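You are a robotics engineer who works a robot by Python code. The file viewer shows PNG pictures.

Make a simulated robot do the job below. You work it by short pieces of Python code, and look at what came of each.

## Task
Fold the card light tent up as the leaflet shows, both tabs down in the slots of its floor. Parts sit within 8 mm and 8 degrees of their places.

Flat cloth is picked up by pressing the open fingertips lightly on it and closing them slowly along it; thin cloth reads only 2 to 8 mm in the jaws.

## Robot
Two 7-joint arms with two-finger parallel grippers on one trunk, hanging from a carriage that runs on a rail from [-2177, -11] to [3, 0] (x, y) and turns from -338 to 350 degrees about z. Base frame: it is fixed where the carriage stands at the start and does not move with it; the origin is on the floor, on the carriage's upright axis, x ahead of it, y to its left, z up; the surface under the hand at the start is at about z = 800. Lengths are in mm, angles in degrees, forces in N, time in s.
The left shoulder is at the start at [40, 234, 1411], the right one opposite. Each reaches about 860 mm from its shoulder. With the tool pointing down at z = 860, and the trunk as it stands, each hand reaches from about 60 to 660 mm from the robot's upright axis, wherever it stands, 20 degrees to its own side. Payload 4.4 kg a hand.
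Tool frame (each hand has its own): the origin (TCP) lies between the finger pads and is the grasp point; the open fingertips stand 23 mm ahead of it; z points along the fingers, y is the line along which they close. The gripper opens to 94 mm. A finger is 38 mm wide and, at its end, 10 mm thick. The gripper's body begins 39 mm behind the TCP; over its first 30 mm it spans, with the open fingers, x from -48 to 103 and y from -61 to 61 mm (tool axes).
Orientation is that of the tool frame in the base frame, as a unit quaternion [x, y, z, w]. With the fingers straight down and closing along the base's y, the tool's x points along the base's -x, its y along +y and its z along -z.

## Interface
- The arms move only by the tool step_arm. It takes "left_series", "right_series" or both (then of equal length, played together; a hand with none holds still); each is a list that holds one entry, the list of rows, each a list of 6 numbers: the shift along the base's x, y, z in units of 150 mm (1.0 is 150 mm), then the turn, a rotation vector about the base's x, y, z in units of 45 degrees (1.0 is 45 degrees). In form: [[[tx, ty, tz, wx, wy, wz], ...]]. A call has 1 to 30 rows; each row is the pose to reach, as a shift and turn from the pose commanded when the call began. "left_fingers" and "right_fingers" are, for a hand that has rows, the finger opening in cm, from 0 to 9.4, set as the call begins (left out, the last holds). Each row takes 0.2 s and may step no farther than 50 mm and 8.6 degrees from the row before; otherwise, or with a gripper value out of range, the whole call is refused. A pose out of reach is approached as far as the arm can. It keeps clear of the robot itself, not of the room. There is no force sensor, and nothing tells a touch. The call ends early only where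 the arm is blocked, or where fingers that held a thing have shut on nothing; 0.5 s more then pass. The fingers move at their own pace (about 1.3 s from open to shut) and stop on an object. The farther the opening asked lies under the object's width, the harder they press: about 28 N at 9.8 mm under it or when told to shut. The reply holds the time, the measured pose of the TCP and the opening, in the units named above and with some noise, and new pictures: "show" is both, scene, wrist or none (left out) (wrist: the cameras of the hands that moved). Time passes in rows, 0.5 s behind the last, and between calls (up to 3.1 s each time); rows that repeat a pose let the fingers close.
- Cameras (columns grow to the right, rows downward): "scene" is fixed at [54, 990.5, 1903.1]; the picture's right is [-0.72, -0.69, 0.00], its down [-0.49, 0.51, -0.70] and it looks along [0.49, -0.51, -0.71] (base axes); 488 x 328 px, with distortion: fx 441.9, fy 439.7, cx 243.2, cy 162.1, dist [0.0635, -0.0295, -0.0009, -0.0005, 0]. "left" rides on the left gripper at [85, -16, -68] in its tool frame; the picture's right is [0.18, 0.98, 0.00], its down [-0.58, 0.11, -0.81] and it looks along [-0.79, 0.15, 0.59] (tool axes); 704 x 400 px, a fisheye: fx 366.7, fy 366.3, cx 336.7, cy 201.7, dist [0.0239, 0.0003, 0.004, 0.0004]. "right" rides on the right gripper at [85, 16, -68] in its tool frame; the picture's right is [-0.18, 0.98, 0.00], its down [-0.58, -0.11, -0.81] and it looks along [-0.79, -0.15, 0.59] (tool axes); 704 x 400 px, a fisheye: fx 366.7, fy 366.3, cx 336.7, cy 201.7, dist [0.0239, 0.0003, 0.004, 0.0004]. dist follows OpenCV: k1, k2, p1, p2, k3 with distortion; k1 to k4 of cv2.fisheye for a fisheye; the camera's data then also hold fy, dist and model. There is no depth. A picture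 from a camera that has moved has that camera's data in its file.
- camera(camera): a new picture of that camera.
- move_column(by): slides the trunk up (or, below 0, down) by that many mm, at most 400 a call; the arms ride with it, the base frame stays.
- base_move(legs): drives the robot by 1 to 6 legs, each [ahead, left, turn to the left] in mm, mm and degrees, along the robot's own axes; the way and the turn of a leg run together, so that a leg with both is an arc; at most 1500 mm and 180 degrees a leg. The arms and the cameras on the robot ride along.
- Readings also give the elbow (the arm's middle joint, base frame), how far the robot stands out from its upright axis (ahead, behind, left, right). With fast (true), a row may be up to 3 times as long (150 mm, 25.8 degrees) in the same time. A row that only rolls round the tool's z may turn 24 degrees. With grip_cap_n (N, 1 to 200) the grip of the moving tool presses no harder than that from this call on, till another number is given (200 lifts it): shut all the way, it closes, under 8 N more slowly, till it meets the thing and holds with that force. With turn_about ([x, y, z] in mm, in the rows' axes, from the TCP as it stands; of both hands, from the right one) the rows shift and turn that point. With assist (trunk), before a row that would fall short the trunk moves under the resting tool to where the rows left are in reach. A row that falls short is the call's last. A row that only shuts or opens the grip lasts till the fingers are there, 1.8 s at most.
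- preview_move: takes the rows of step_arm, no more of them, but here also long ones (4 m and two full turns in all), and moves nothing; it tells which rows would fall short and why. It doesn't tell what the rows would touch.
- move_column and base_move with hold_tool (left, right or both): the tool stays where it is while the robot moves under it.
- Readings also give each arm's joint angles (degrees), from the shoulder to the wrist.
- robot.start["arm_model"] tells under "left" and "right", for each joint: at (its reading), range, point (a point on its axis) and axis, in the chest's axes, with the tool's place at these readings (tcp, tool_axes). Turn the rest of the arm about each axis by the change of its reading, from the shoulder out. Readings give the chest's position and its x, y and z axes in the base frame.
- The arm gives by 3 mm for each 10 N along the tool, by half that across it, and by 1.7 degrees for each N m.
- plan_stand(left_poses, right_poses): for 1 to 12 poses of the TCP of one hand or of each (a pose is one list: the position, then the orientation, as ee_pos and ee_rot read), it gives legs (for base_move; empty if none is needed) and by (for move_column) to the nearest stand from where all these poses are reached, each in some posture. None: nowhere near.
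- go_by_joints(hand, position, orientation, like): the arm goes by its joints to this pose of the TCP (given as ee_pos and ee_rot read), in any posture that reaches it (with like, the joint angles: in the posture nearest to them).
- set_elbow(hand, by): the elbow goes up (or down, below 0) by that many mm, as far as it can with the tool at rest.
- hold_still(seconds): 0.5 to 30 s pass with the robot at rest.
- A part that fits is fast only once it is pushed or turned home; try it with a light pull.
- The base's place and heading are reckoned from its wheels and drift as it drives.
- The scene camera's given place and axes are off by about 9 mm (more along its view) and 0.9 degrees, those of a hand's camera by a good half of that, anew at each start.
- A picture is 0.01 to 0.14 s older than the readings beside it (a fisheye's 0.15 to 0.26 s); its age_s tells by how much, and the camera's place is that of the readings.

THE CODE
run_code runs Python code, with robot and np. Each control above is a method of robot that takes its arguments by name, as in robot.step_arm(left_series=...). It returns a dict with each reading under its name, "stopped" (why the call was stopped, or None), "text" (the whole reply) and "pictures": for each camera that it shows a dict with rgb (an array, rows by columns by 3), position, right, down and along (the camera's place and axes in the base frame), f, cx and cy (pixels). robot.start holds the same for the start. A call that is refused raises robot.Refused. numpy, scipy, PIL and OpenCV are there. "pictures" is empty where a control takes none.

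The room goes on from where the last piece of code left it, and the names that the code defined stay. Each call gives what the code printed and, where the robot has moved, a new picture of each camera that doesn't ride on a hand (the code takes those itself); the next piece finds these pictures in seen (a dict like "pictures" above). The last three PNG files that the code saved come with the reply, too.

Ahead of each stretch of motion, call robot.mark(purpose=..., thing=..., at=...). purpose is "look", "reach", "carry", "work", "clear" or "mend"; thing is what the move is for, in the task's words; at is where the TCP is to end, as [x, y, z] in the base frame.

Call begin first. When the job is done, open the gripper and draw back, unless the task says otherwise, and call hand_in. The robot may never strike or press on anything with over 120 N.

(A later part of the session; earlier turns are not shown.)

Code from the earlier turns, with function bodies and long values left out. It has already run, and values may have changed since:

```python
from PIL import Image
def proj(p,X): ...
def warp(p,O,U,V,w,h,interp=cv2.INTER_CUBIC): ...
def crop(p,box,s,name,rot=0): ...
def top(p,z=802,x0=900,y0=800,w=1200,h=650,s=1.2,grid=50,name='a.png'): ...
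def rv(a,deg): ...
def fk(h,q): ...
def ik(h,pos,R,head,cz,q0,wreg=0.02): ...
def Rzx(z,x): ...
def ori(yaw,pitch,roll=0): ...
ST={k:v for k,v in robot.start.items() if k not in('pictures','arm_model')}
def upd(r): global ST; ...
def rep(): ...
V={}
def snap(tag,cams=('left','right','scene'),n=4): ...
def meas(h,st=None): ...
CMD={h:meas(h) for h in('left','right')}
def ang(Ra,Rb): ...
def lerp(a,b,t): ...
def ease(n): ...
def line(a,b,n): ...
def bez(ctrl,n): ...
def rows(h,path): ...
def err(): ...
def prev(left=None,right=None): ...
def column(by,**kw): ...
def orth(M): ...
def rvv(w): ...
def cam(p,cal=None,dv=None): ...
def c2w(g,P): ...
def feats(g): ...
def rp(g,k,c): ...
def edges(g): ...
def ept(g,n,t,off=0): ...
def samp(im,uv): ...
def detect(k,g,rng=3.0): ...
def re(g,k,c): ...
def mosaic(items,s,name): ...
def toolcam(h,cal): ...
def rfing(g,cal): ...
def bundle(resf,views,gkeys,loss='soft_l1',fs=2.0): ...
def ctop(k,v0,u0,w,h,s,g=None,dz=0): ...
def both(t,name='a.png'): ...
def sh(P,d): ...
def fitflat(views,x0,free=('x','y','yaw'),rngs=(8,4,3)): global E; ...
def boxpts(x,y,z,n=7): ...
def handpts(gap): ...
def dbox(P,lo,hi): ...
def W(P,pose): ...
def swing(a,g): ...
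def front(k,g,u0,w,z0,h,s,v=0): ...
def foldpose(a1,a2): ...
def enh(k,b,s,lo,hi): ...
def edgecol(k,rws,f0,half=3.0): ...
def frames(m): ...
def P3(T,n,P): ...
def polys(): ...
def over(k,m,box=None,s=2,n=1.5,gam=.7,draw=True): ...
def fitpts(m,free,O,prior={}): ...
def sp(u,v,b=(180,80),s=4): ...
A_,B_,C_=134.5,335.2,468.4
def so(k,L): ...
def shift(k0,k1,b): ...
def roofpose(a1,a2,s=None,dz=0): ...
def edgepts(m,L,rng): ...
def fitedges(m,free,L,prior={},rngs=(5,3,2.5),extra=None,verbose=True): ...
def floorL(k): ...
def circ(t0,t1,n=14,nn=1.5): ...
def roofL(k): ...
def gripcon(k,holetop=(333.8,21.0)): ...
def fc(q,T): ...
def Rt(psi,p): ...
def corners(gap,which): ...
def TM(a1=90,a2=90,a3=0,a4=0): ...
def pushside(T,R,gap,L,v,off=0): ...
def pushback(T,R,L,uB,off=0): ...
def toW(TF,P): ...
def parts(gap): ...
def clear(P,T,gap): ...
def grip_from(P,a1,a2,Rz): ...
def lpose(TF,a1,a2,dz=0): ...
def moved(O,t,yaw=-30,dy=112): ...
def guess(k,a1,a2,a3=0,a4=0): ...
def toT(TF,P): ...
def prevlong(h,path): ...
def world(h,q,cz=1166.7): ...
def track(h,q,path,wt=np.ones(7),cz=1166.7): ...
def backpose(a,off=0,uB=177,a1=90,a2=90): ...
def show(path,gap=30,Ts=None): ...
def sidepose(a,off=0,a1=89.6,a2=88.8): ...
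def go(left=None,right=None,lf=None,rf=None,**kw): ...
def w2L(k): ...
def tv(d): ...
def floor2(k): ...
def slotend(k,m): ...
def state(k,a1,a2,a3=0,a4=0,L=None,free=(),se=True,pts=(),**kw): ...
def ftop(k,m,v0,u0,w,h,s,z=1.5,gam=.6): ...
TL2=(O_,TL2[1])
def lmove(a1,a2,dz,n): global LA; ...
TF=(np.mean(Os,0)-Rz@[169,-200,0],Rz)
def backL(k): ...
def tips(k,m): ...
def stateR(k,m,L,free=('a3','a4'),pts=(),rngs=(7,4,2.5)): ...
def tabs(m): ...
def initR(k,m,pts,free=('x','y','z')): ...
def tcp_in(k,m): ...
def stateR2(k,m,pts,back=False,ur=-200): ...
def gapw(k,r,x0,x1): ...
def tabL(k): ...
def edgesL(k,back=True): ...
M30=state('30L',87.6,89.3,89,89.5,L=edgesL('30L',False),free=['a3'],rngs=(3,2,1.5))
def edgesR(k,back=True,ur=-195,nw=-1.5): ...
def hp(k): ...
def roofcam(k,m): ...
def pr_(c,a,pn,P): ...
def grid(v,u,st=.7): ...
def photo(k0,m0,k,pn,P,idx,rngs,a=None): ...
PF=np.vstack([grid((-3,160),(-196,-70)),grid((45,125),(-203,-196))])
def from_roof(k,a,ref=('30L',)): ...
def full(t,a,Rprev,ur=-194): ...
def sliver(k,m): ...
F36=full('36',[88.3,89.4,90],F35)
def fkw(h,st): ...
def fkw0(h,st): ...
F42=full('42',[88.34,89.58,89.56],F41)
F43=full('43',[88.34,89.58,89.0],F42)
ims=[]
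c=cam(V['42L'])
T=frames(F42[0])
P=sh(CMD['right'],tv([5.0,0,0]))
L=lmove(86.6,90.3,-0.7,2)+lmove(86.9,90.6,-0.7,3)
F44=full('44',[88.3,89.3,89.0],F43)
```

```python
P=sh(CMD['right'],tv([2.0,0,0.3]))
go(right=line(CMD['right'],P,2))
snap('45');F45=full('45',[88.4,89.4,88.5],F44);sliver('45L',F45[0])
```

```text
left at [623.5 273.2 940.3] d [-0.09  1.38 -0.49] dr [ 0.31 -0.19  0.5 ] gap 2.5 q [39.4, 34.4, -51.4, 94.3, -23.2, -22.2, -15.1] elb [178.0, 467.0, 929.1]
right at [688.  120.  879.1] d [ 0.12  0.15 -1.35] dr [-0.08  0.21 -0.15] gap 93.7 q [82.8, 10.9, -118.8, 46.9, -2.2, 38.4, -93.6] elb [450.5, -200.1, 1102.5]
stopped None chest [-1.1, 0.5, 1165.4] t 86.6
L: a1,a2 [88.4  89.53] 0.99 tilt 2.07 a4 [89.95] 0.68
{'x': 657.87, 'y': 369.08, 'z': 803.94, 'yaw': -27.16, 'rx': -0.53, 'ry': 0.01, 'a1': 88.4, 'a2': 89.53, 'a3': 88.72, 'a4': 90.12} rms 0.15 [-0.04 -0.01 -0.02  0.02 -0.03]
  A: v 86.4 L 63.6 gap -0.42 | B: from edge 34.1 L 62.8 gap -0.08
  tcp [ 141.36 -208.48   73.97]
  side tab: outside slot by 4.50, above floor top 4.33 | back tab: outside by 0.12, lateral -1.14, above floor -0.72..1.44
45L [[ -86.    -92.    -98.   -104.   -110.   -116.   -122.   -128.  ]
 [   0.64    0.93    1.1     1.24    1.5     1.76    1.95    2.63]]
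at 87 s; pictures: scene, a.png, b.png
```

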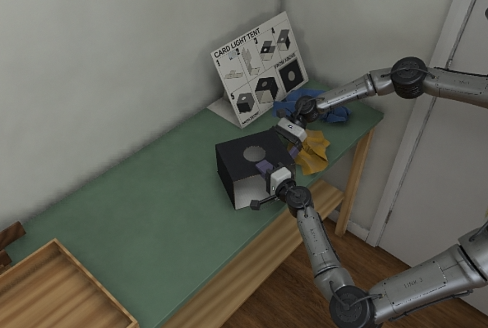

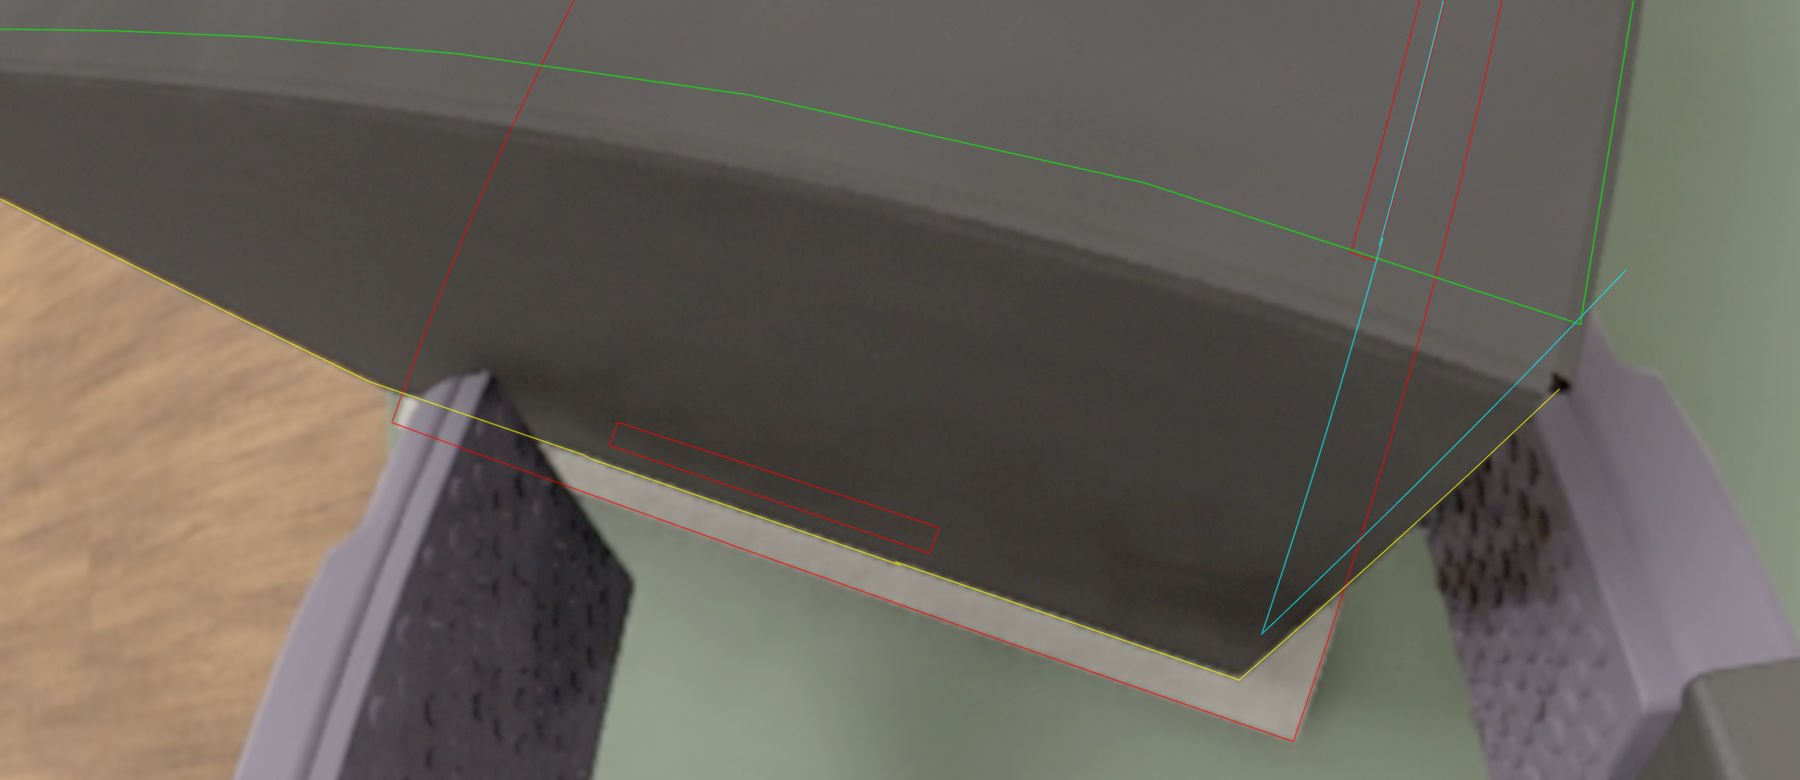

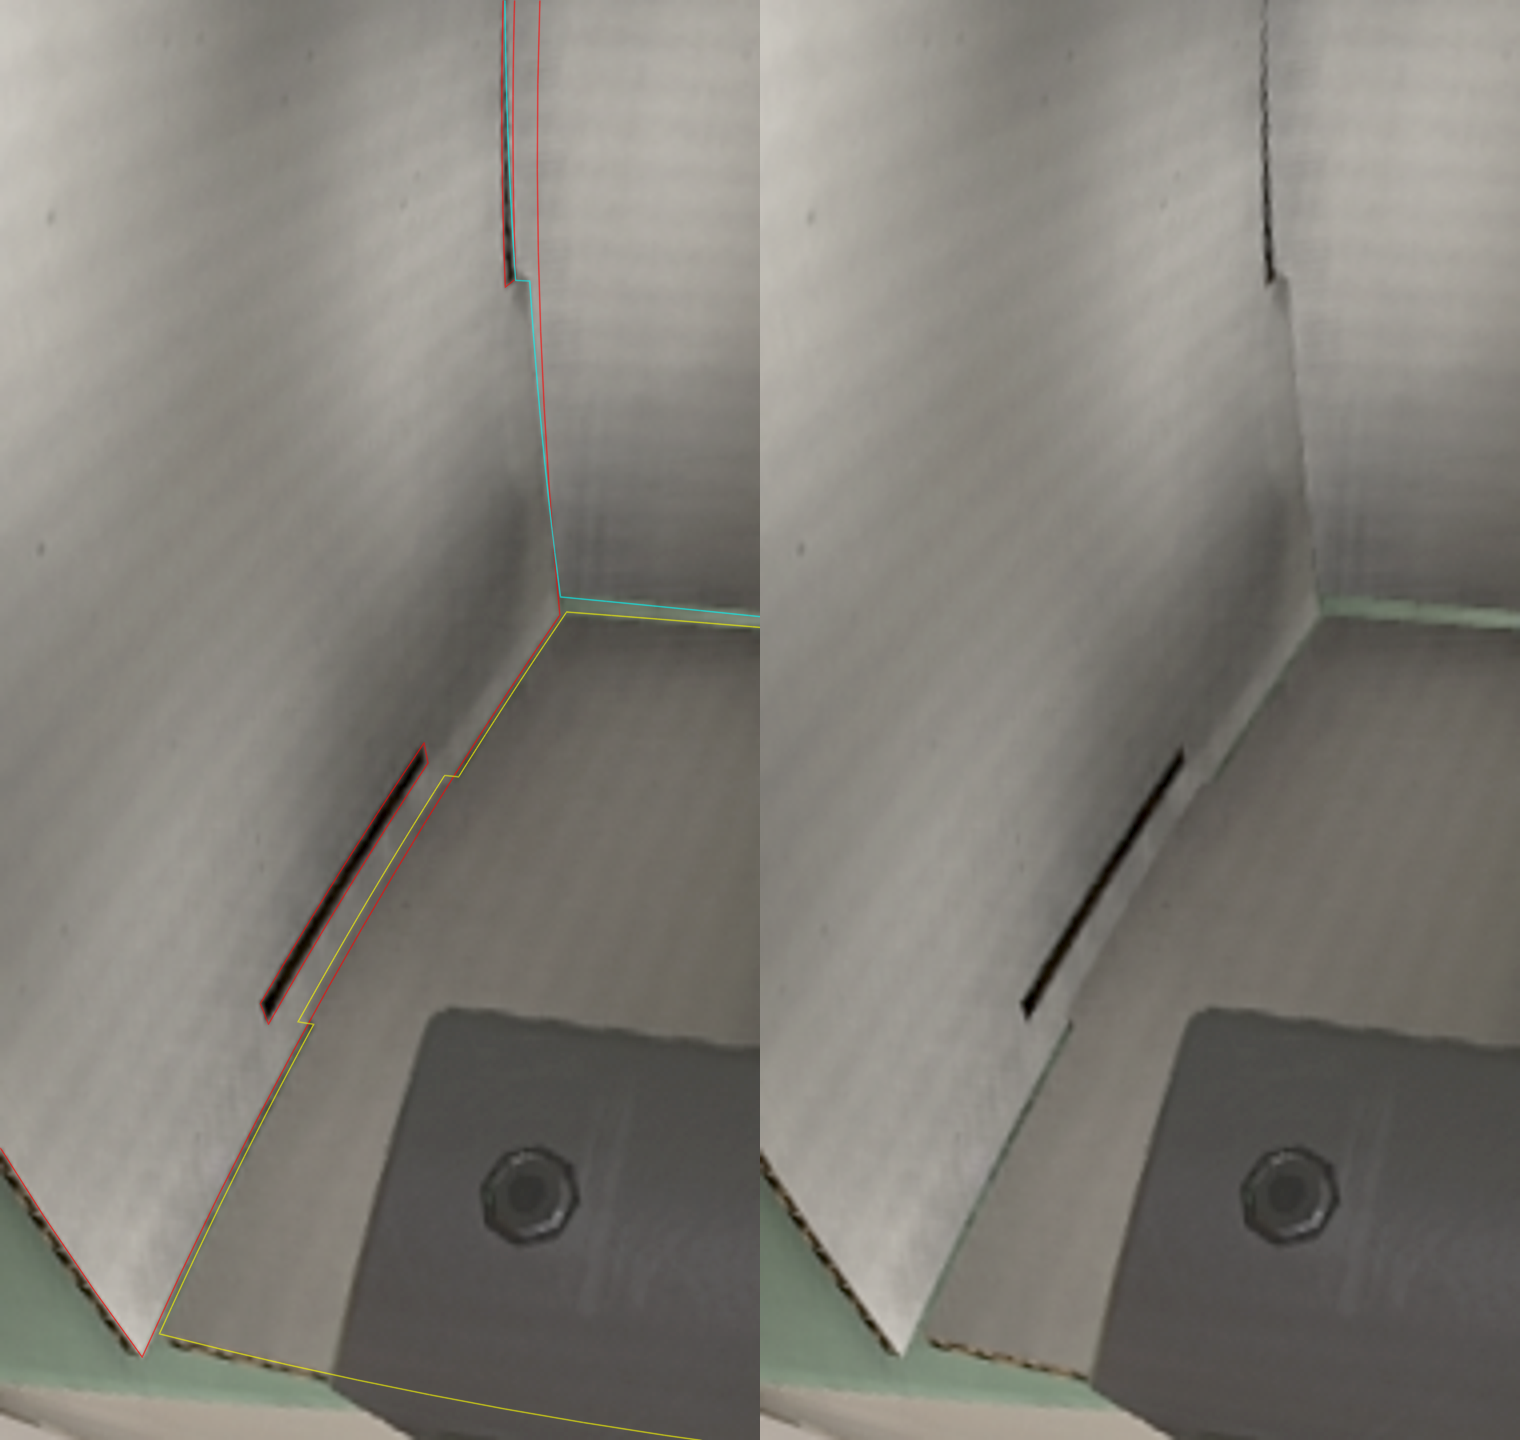

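```python
L=lmove(87.5,91.0,-1.0,3)
robot.mark(purpose='work',thing='back tab down into its slot',at=[float(v) for v in L[-1][0]])
go(left=L)
snap('46');F46=full('46',[88.8,89.5,89.2],F45);sliver('46L',F46[0])
```

```text
left at [622.5 272.  938.7] d [-0.41  1.48 -0.01] dr [ 0.01 -0.19  0.57] gap 2.5 q [38.7, 34.1, -50.8, 94.3, -24.5, -22.0, -15.3] elb [177.2, 464.8, 925.5]
right at [688.2 119.5 878.6] d [ 0.32 -0.35 -1.85] dr [-0.26  0.18 -0.08] gap 93.7 q [82.7, 11.0, -118.9, 46.9, -2.2, 38.4, -93.6] elb [450.9, -201.5, 1102.5]
stopped None chest [-1.0, 0.4, 1165.4] t 87.9
L: a1,a2 [88.88 89.65] 0.97 tilt 1.48 a4 [89.39] 0.8
{'x': 657.12, 'y': 369.24, 'z': 803.91, 'yaw': -27.03, 'rx': -0.55, 'ry': -0.01, 'a1': 88.88, 'a2': 89.65, 'a3': 88.82, 'a4': 89.42} rms 0.12 [ 0.01  0.03 -0.07  0.03 -0.06  0.08]
  A: v 87.1 L 62.2 gap -0.38 | B: from edge 34.1 L 61.7 gap -0.08
  tcp [ 142.04 -208.98   73.41]
  side tab: outside slot by 4.05, above floor top 2.19 | back tab: outside by 1.44, lateral -0.89, above floor -1.46..0.09
46L [[ -86.    -92.    -98.   -104.   -110.   -116.   -122.   -128.  ]
 [   0.61    0.62    0.83    1.18    1.37    1.44    1.56    1.95]]
at 88 s; pictures: scene, a.png, b.png
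```

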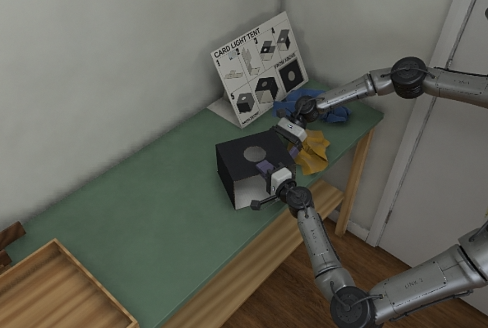

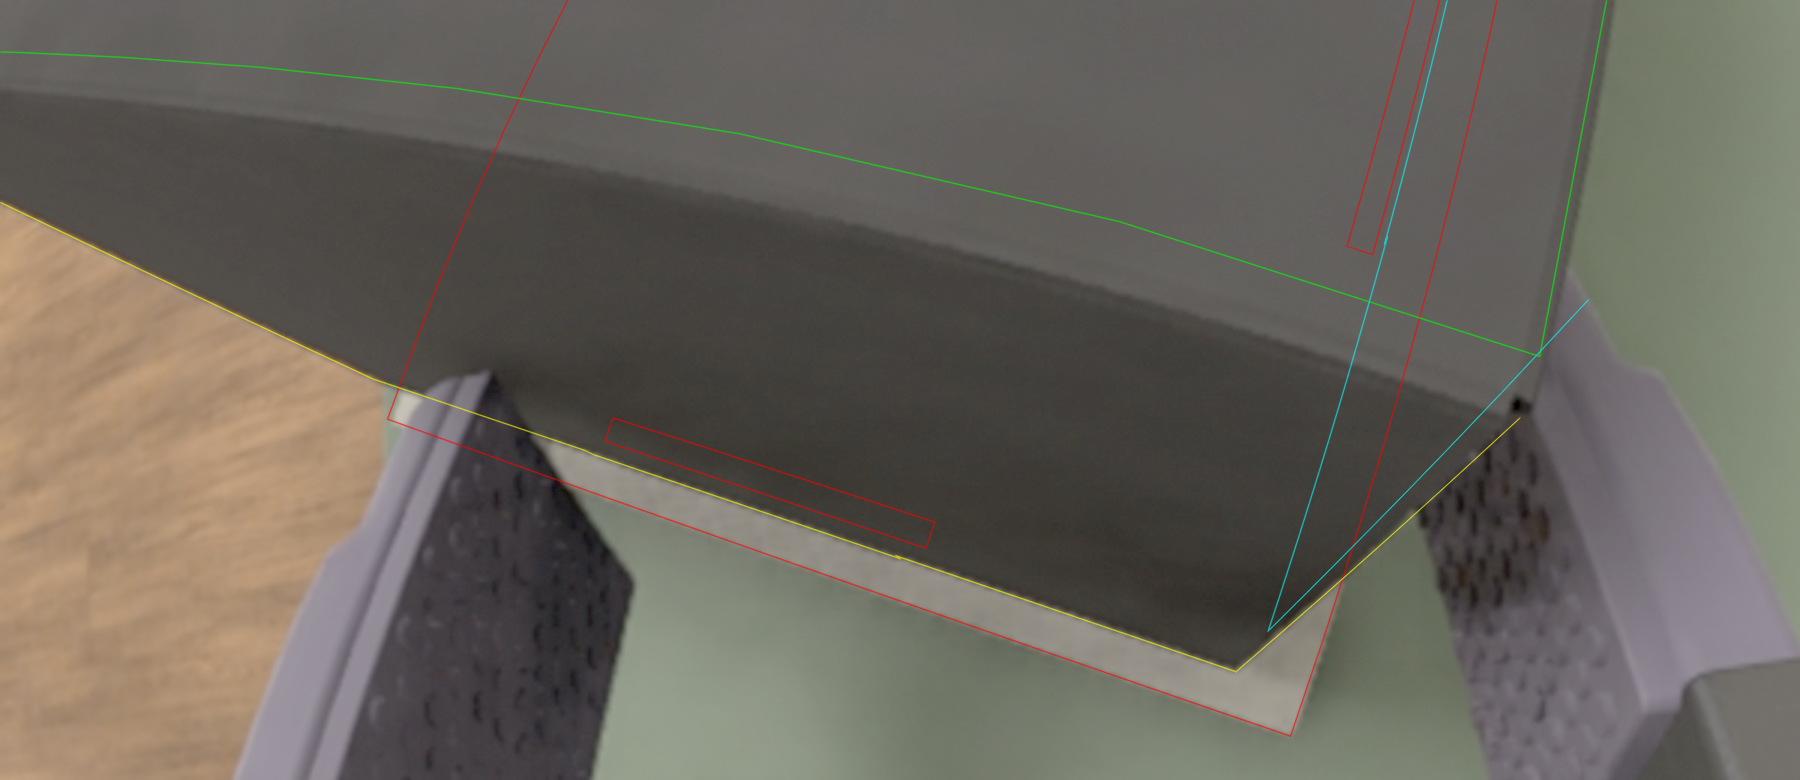

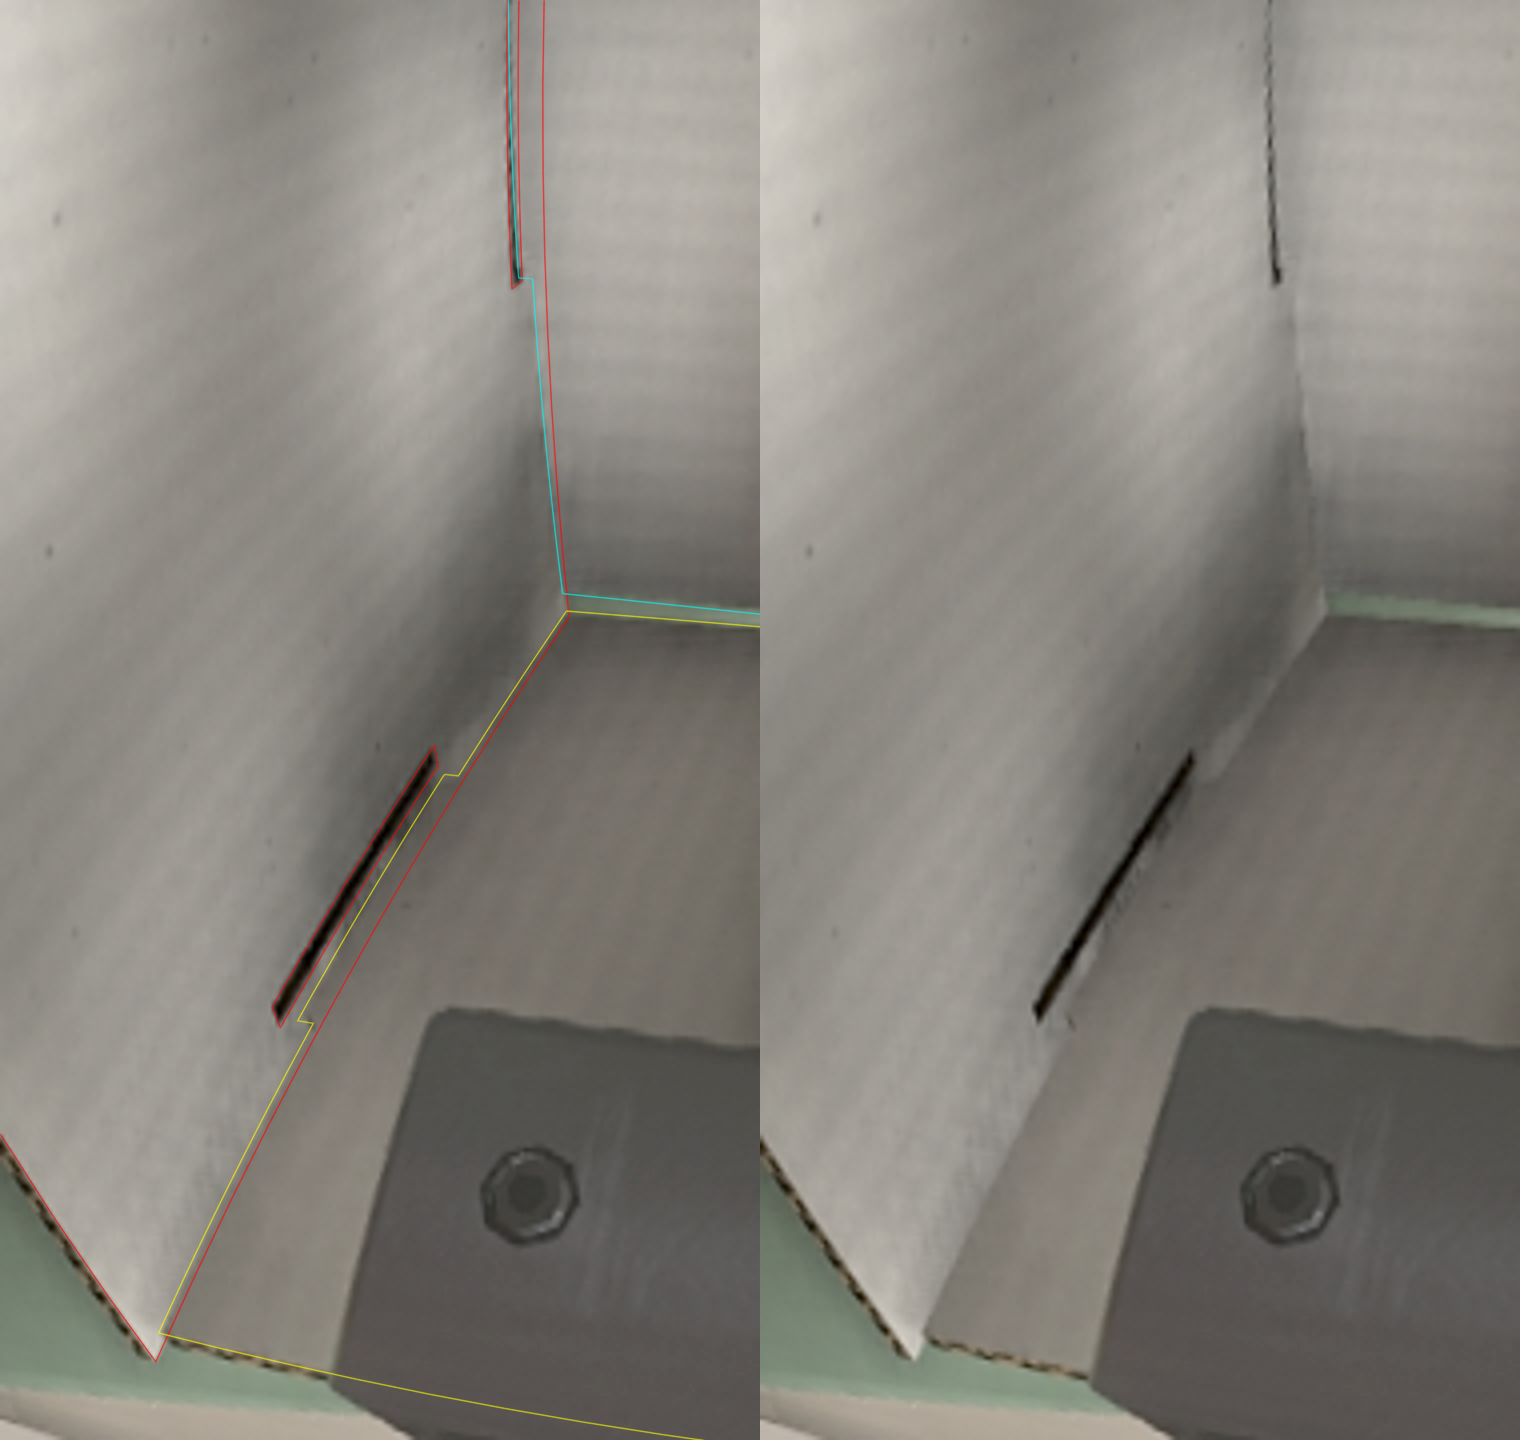

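```python
c=roofcam('30L',M30);a0=np.array([M30[n] for n in('a1','a2','a3','a4')])
g=np.array([(v,C_-h,1.5) for v in np.arange(0,160,1.) for h in np.arange(3,100,1.)])
uv=pr_(c,a0,'w2',g)
ok=((uv[:,1]<243)&(uv[:,0]<255))|((uv[:,0]<76))
PW2=g[ok&(g[:,0]<6)];print(len(PW2))
g2=np.array([(v,C_-h,1.5) for v in np.arange(-2.5,3,.25) for h in np.arange(2,19,.4)])
def side(k,a,ag=(87,92.5)):
    x,s=photo('30L',M30,k,'f',PF[(PF[:,1]>-188)&(PF[:,0]<160)],[0,1],[np.arange(a[0]-1.2,a[0]+1.3,.3),np.arange(a[1]-1.2,a[1]+1.3,.3)])
    y,s2=photo('30L',M30,k,'w2',g2,[2],[np.arange(*ag,.1)])
    y3,s3=photo('30L',M30,k,'w2',g[ok&(g[:,0]>8)],[2],[np.arange(*ag,.1)])
    T=TM(x[0],x[1],y[0],90);p=P3(T,'w2',[85,C_+2.9,0])[0]
    print(k,x,'tilt %.2f'%(180-x.sum()),'a3 %.2f (%.2f) %.2f (%.2f)'%(y[0],s2,y3[0],s3),'side tab out %.2f above %.2f'%(-200.25-p[1],p[2]-1.5))
for k,a in (('23L',(89.8,89.3)),('24L',(90.,89.4)),('25L',(90.3,89.5)),('26L',(90.3,89.5)),('27L',(90.3,89.5)),('42L',(88.4,89.5)),('45L',(88.4,89.5)),('46L',(88.9,89.6))):
    if k in V: side(k,a)
Image.fromarray(np.hstack([enh(k,(0,140,160,360),4,0,220) for k in('25L','26L','46L')])).save('a.png')
```

```text
122
23L [90.49 87.82] tilt 1.70 a3 87.14 (0.55) 88.73 (0.10) side tab out 12.32 above 3.27
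24L [91.02 87.9 ] tilt 1.07 a3 92.67 (0.80) 92.55 (0.64) side tab out -0.98 above 0.70
25L [90.58 89.36] tilt 0.06 a3 90.65 (0.70) 90.33 (0.51) side tab out 0.41 above -2.89
26L [90.38 89.53] tilt 0.09 a3 90.42 (0.73) 90.22 (0.46) side tab out 0.56 above -2.77
27L [90.37 89.54] tilt 0.09 a3 90.40 (0.74) 90.18 (0.51) side tab out 0.57 above -2.78
42L [88.38 89.51] tilt 2.11 a3 89.48 (0.96) 89.46 (0.82) side tab out 2.76 above 4.36
45L [88.39 89.54] tilt 2.07 a3 88.73 (0.92) 88.69 (0.81) side tab out 4.47 above 4.31
46L [88.91 89.62] tilt 1.47 a3 88.84 (0.92) 88.66 (0.74) side tab out 4.06 above 2.15
at 88 s; pictures: a.png
```

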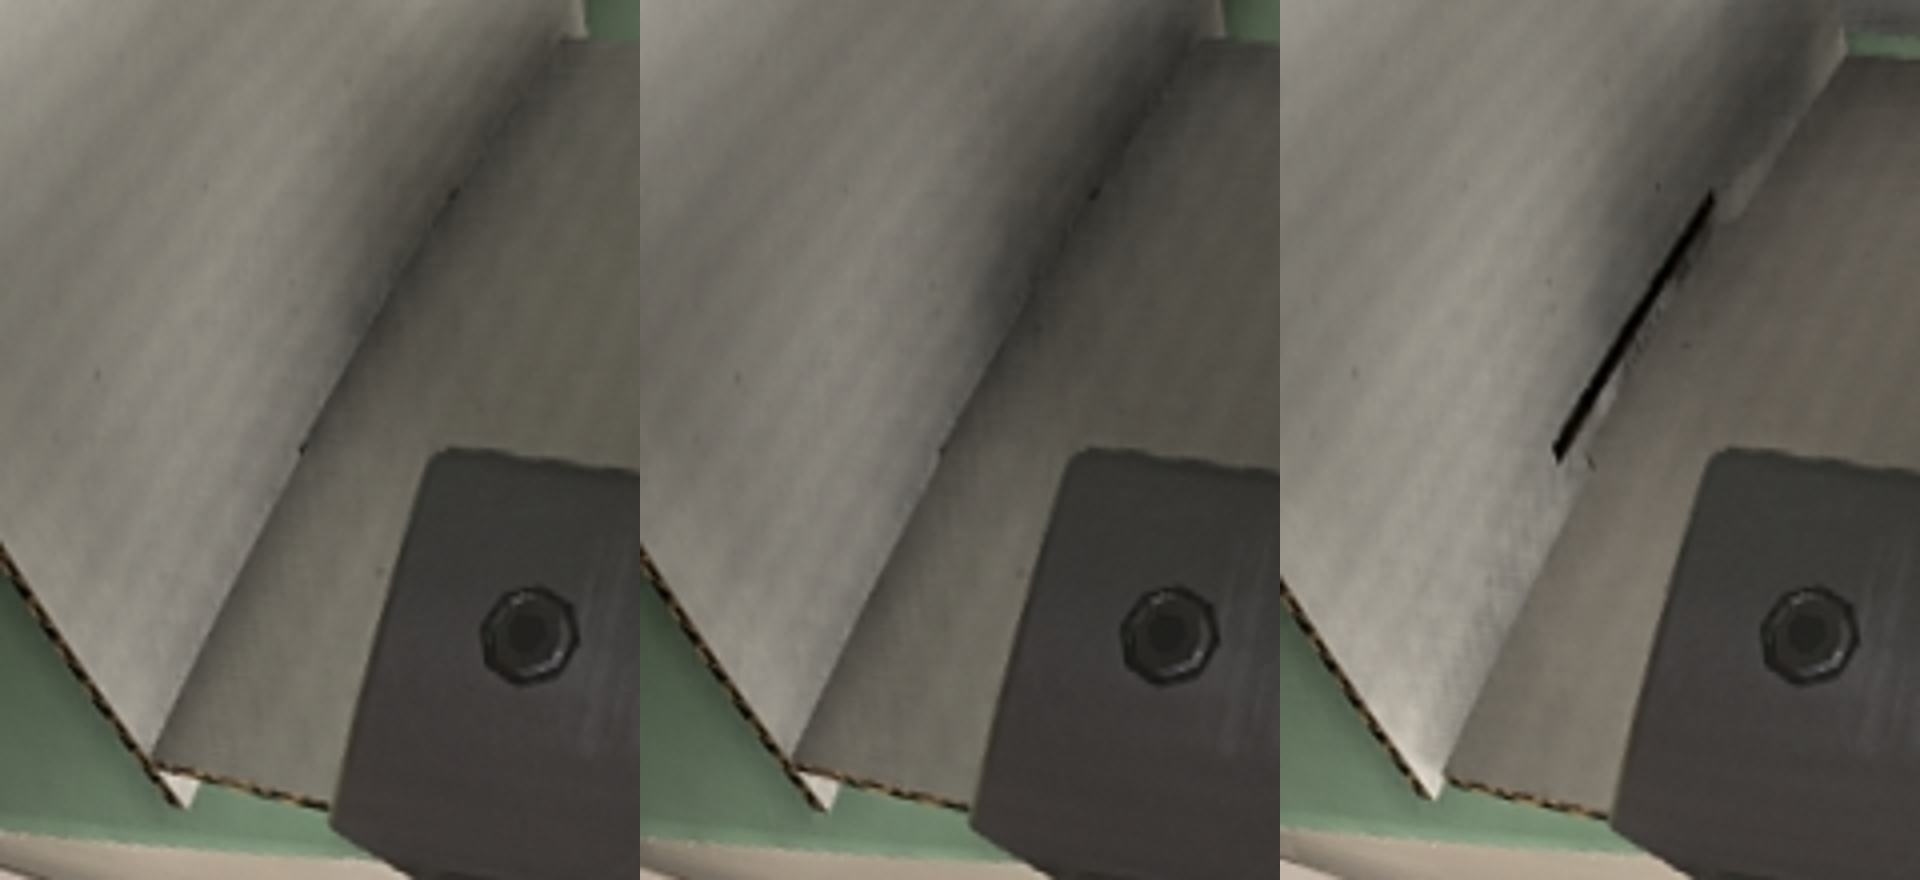

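```python
L=lmove(87.9,91.0,-1.0,3)
P=sh(CMD['right'],tv([0,1.8,0]))
robot.mark(purpose='work',thing='side tab over its slot',at=[float(v) for v in P[0]])
go(left=L,right=line(CMD['right'],P,3))
snap('47');F47=full('47',[89.2,89.6,90],F46);sliver('47L',F47[0]);side('47L',(89.2,89.6))
```

```text
left at [622.5 271.5 937.7] d [ 0.03  1.83 -0.31] dr [ 0.02 -0.34  0.85] gap 2.5 q [38.5, 33.8, -50.7, 94.4, -25.1, -22.2, -15.4] elb [176.5, 463.5, 926.8]
right at [689.1 121.3 879.4] d [ 0.4  -0.15 -1.05] dr [-0.34  0.11 -0.12] gap 93.7 q [82.7, 10.6, -118.8, 46.1, -2.3, 38.8, -93.5] elb [451.9, -198.2, 1103.2]
stopped None chest [-1.1, 0.5, 1165.4] t 88.8
L: a1,a2 [89.31 89.54] 0.86 tilt 1.15 a4 [89.35] 0.78
{'x': 656.05, 'y': 369.57, 'z': 805.12, 'yaw': -26.82, 'rx': -0.59, 'ry': -0.03, 'a1': 89.31, 'a2': 89.54, 'a3': 91.22, 'a4': 89.4} rms 0.16 [-0.03  0.03 -0.01  0.04 -0.05]
  A: v 86.9 L 61.3 gap -0.38 | B: from edge 36.2 L 61.1 gap -0.08
  tcp [ 141.82 -207.35   73.01]
  side tab: outside slot by -1.38, above floor top 0.90 | back tab: outside by 1.55, lateral -1.14, above floor -1.87..-0.67
47L [[ -86.    -92.    -98.   -104.   -110.   -116.   -122.   -128.  ]
 [   0.24    0.19    0.56    0.59    0.54    0.76    0.85    1.14]]
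47L [89.31 89.54] tilt 1.15 a3 91.37 (0.88) 91.15 (0.71) side tab out -1.75 above 0.90
at 89 s; pictures: scene, a.png, b.png
```

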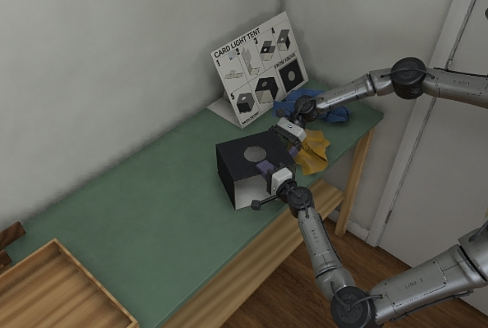

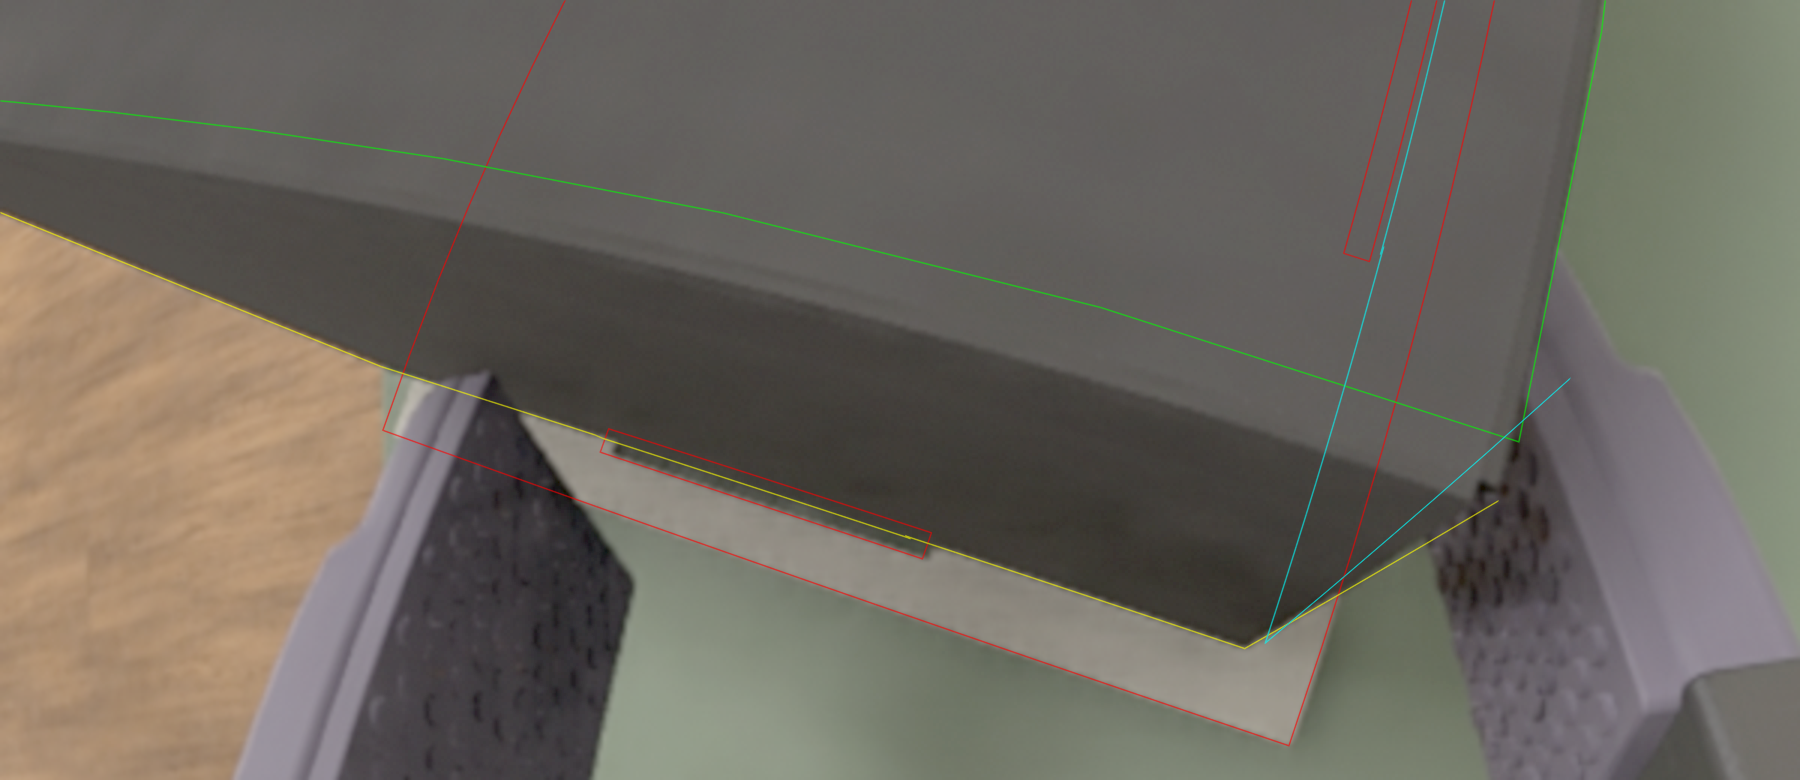

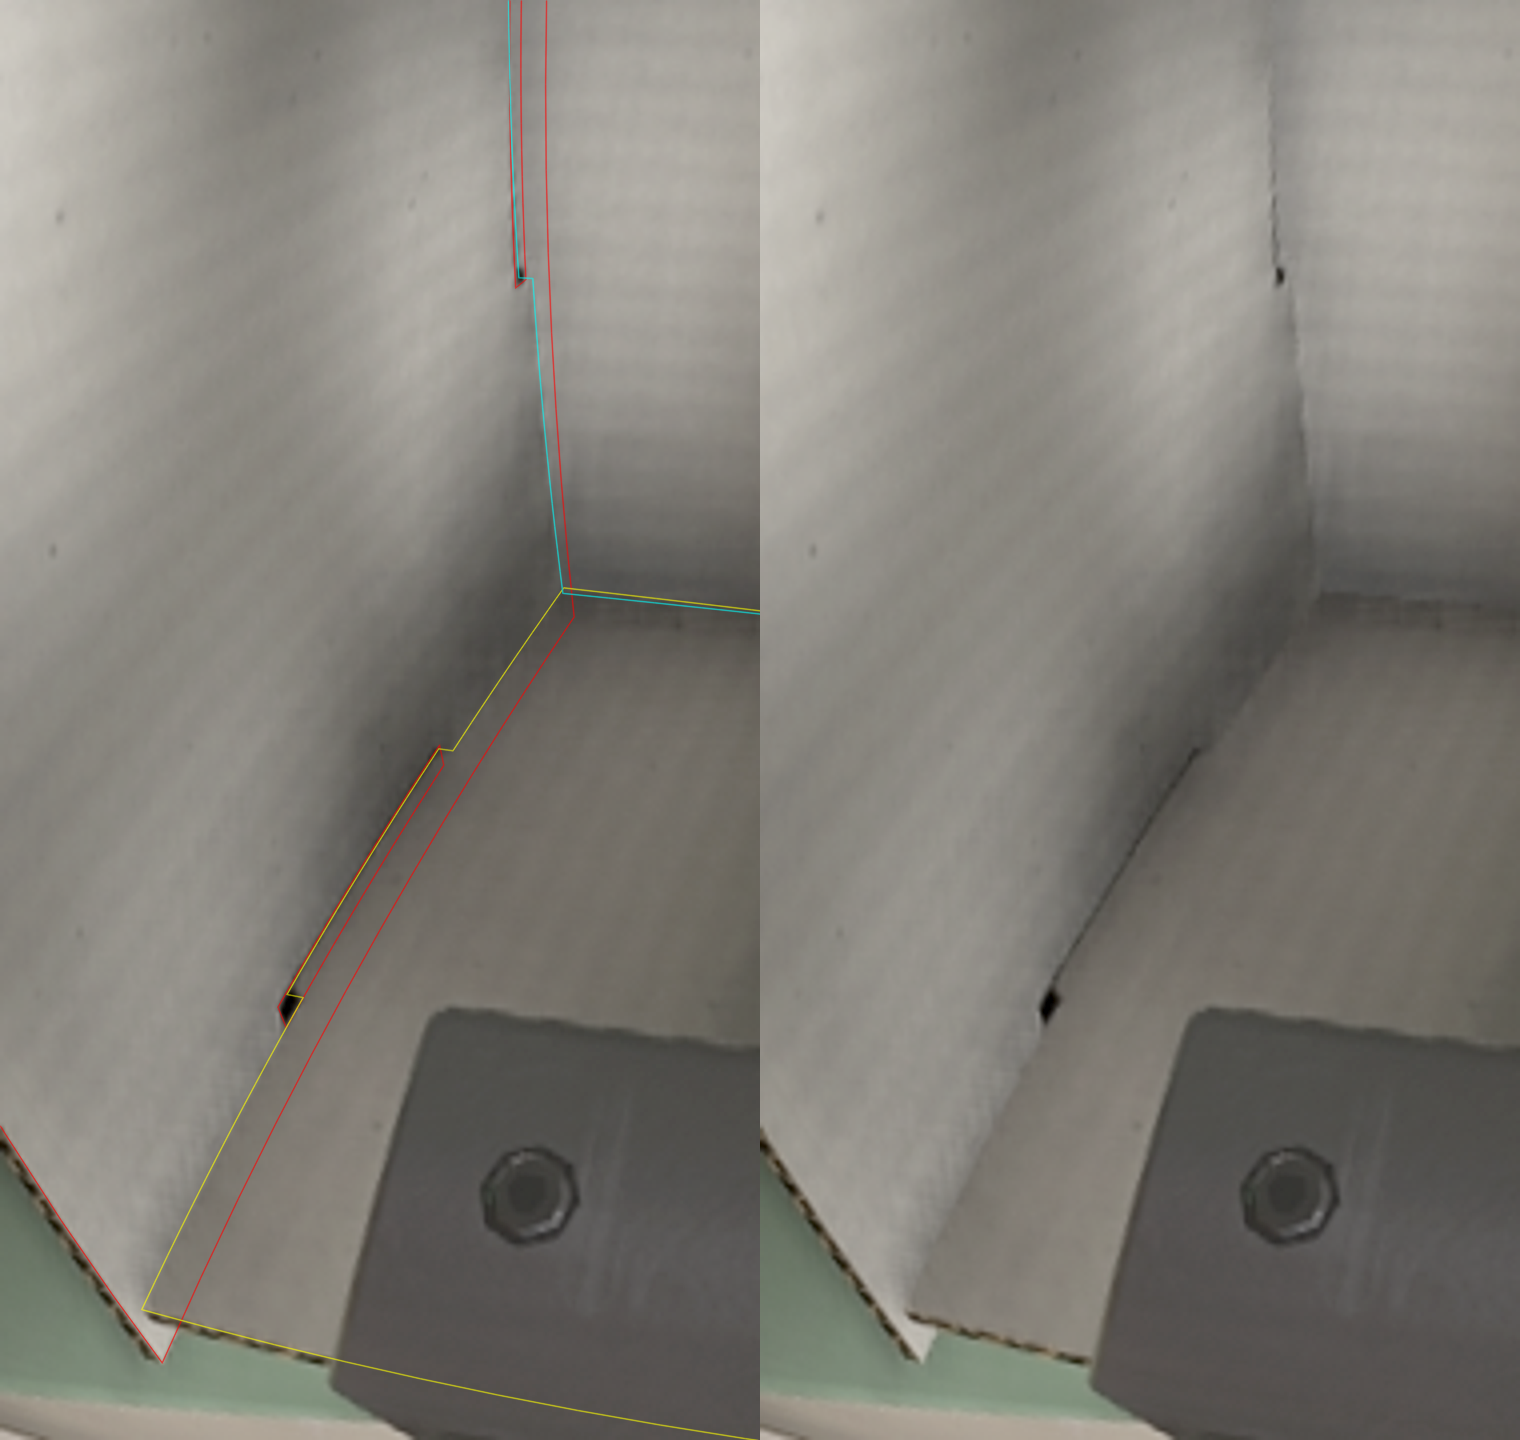

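```python
L=lmove(88.05,91.0,-1.0,2)
P=sh(CMD['right'],tv([0,-1.0,0]))
go(left=L,right=line(CMD['right'],P,2))
snap('48');F48=full('48',[89.4,89.55,90.6],F47);side('48L',(89.4,89.6))
```

```text
left at [622.8 269.  937.9] d [ 0.5  -0.35  0.15] dr [-0.1  -0.16  0.73] gap 2.5 q [38.4, 33.8, -50.7, 94.4, -25.1, -22.2, -15.5] elb [176.5, 463.5, 926.8]
right at [688.9 119.9 880.7] d [ 0.66 -0.66  0.25] dr [-0.33  0.25 -0.04] gap 93.7 q [82.8, 10.9, -118.8, 46.7, -2.3, 38.5, -93.4] elb [452.5, -201.7, 1103.2]
stopped None chest [-1.2, 0.5, 1165.4] t 89.6
L: a1,a2 [89.66 89.39] 0.85 tilt 0.95 a4 [89.43] 0.78
{'x': 656.8, 'y': 368.52, 'z': 805.86, 'yaw': -27.01, 'rx': -0.58, 'ry': -0.04, 'a1': 89.66, 'a2': 89.39, 'a3': 91.1, 'a4': 89.52} rms 0.12 [-0.01  0.05 -0.09  0.04 -0.04]
  A: v 86.9 L 60.8 gap -0.34 | B: from edge 36.3 L 60.8 gap -0.08
  tcp [ 141.85 -207.94   72.8 ]
  side tab: outside slot by -0.73, above floor top 0.23 | back tab: outside by 1.35, lateral -1.50, above floor -2.11..-1.11
48L [89.66 89.39] tilt 0.95 a3 91.12 (0.84) 91.03 (0.71) side tab out -0.79 above 0.23
at 90 s; pictures: scene, a.png, b.png
```

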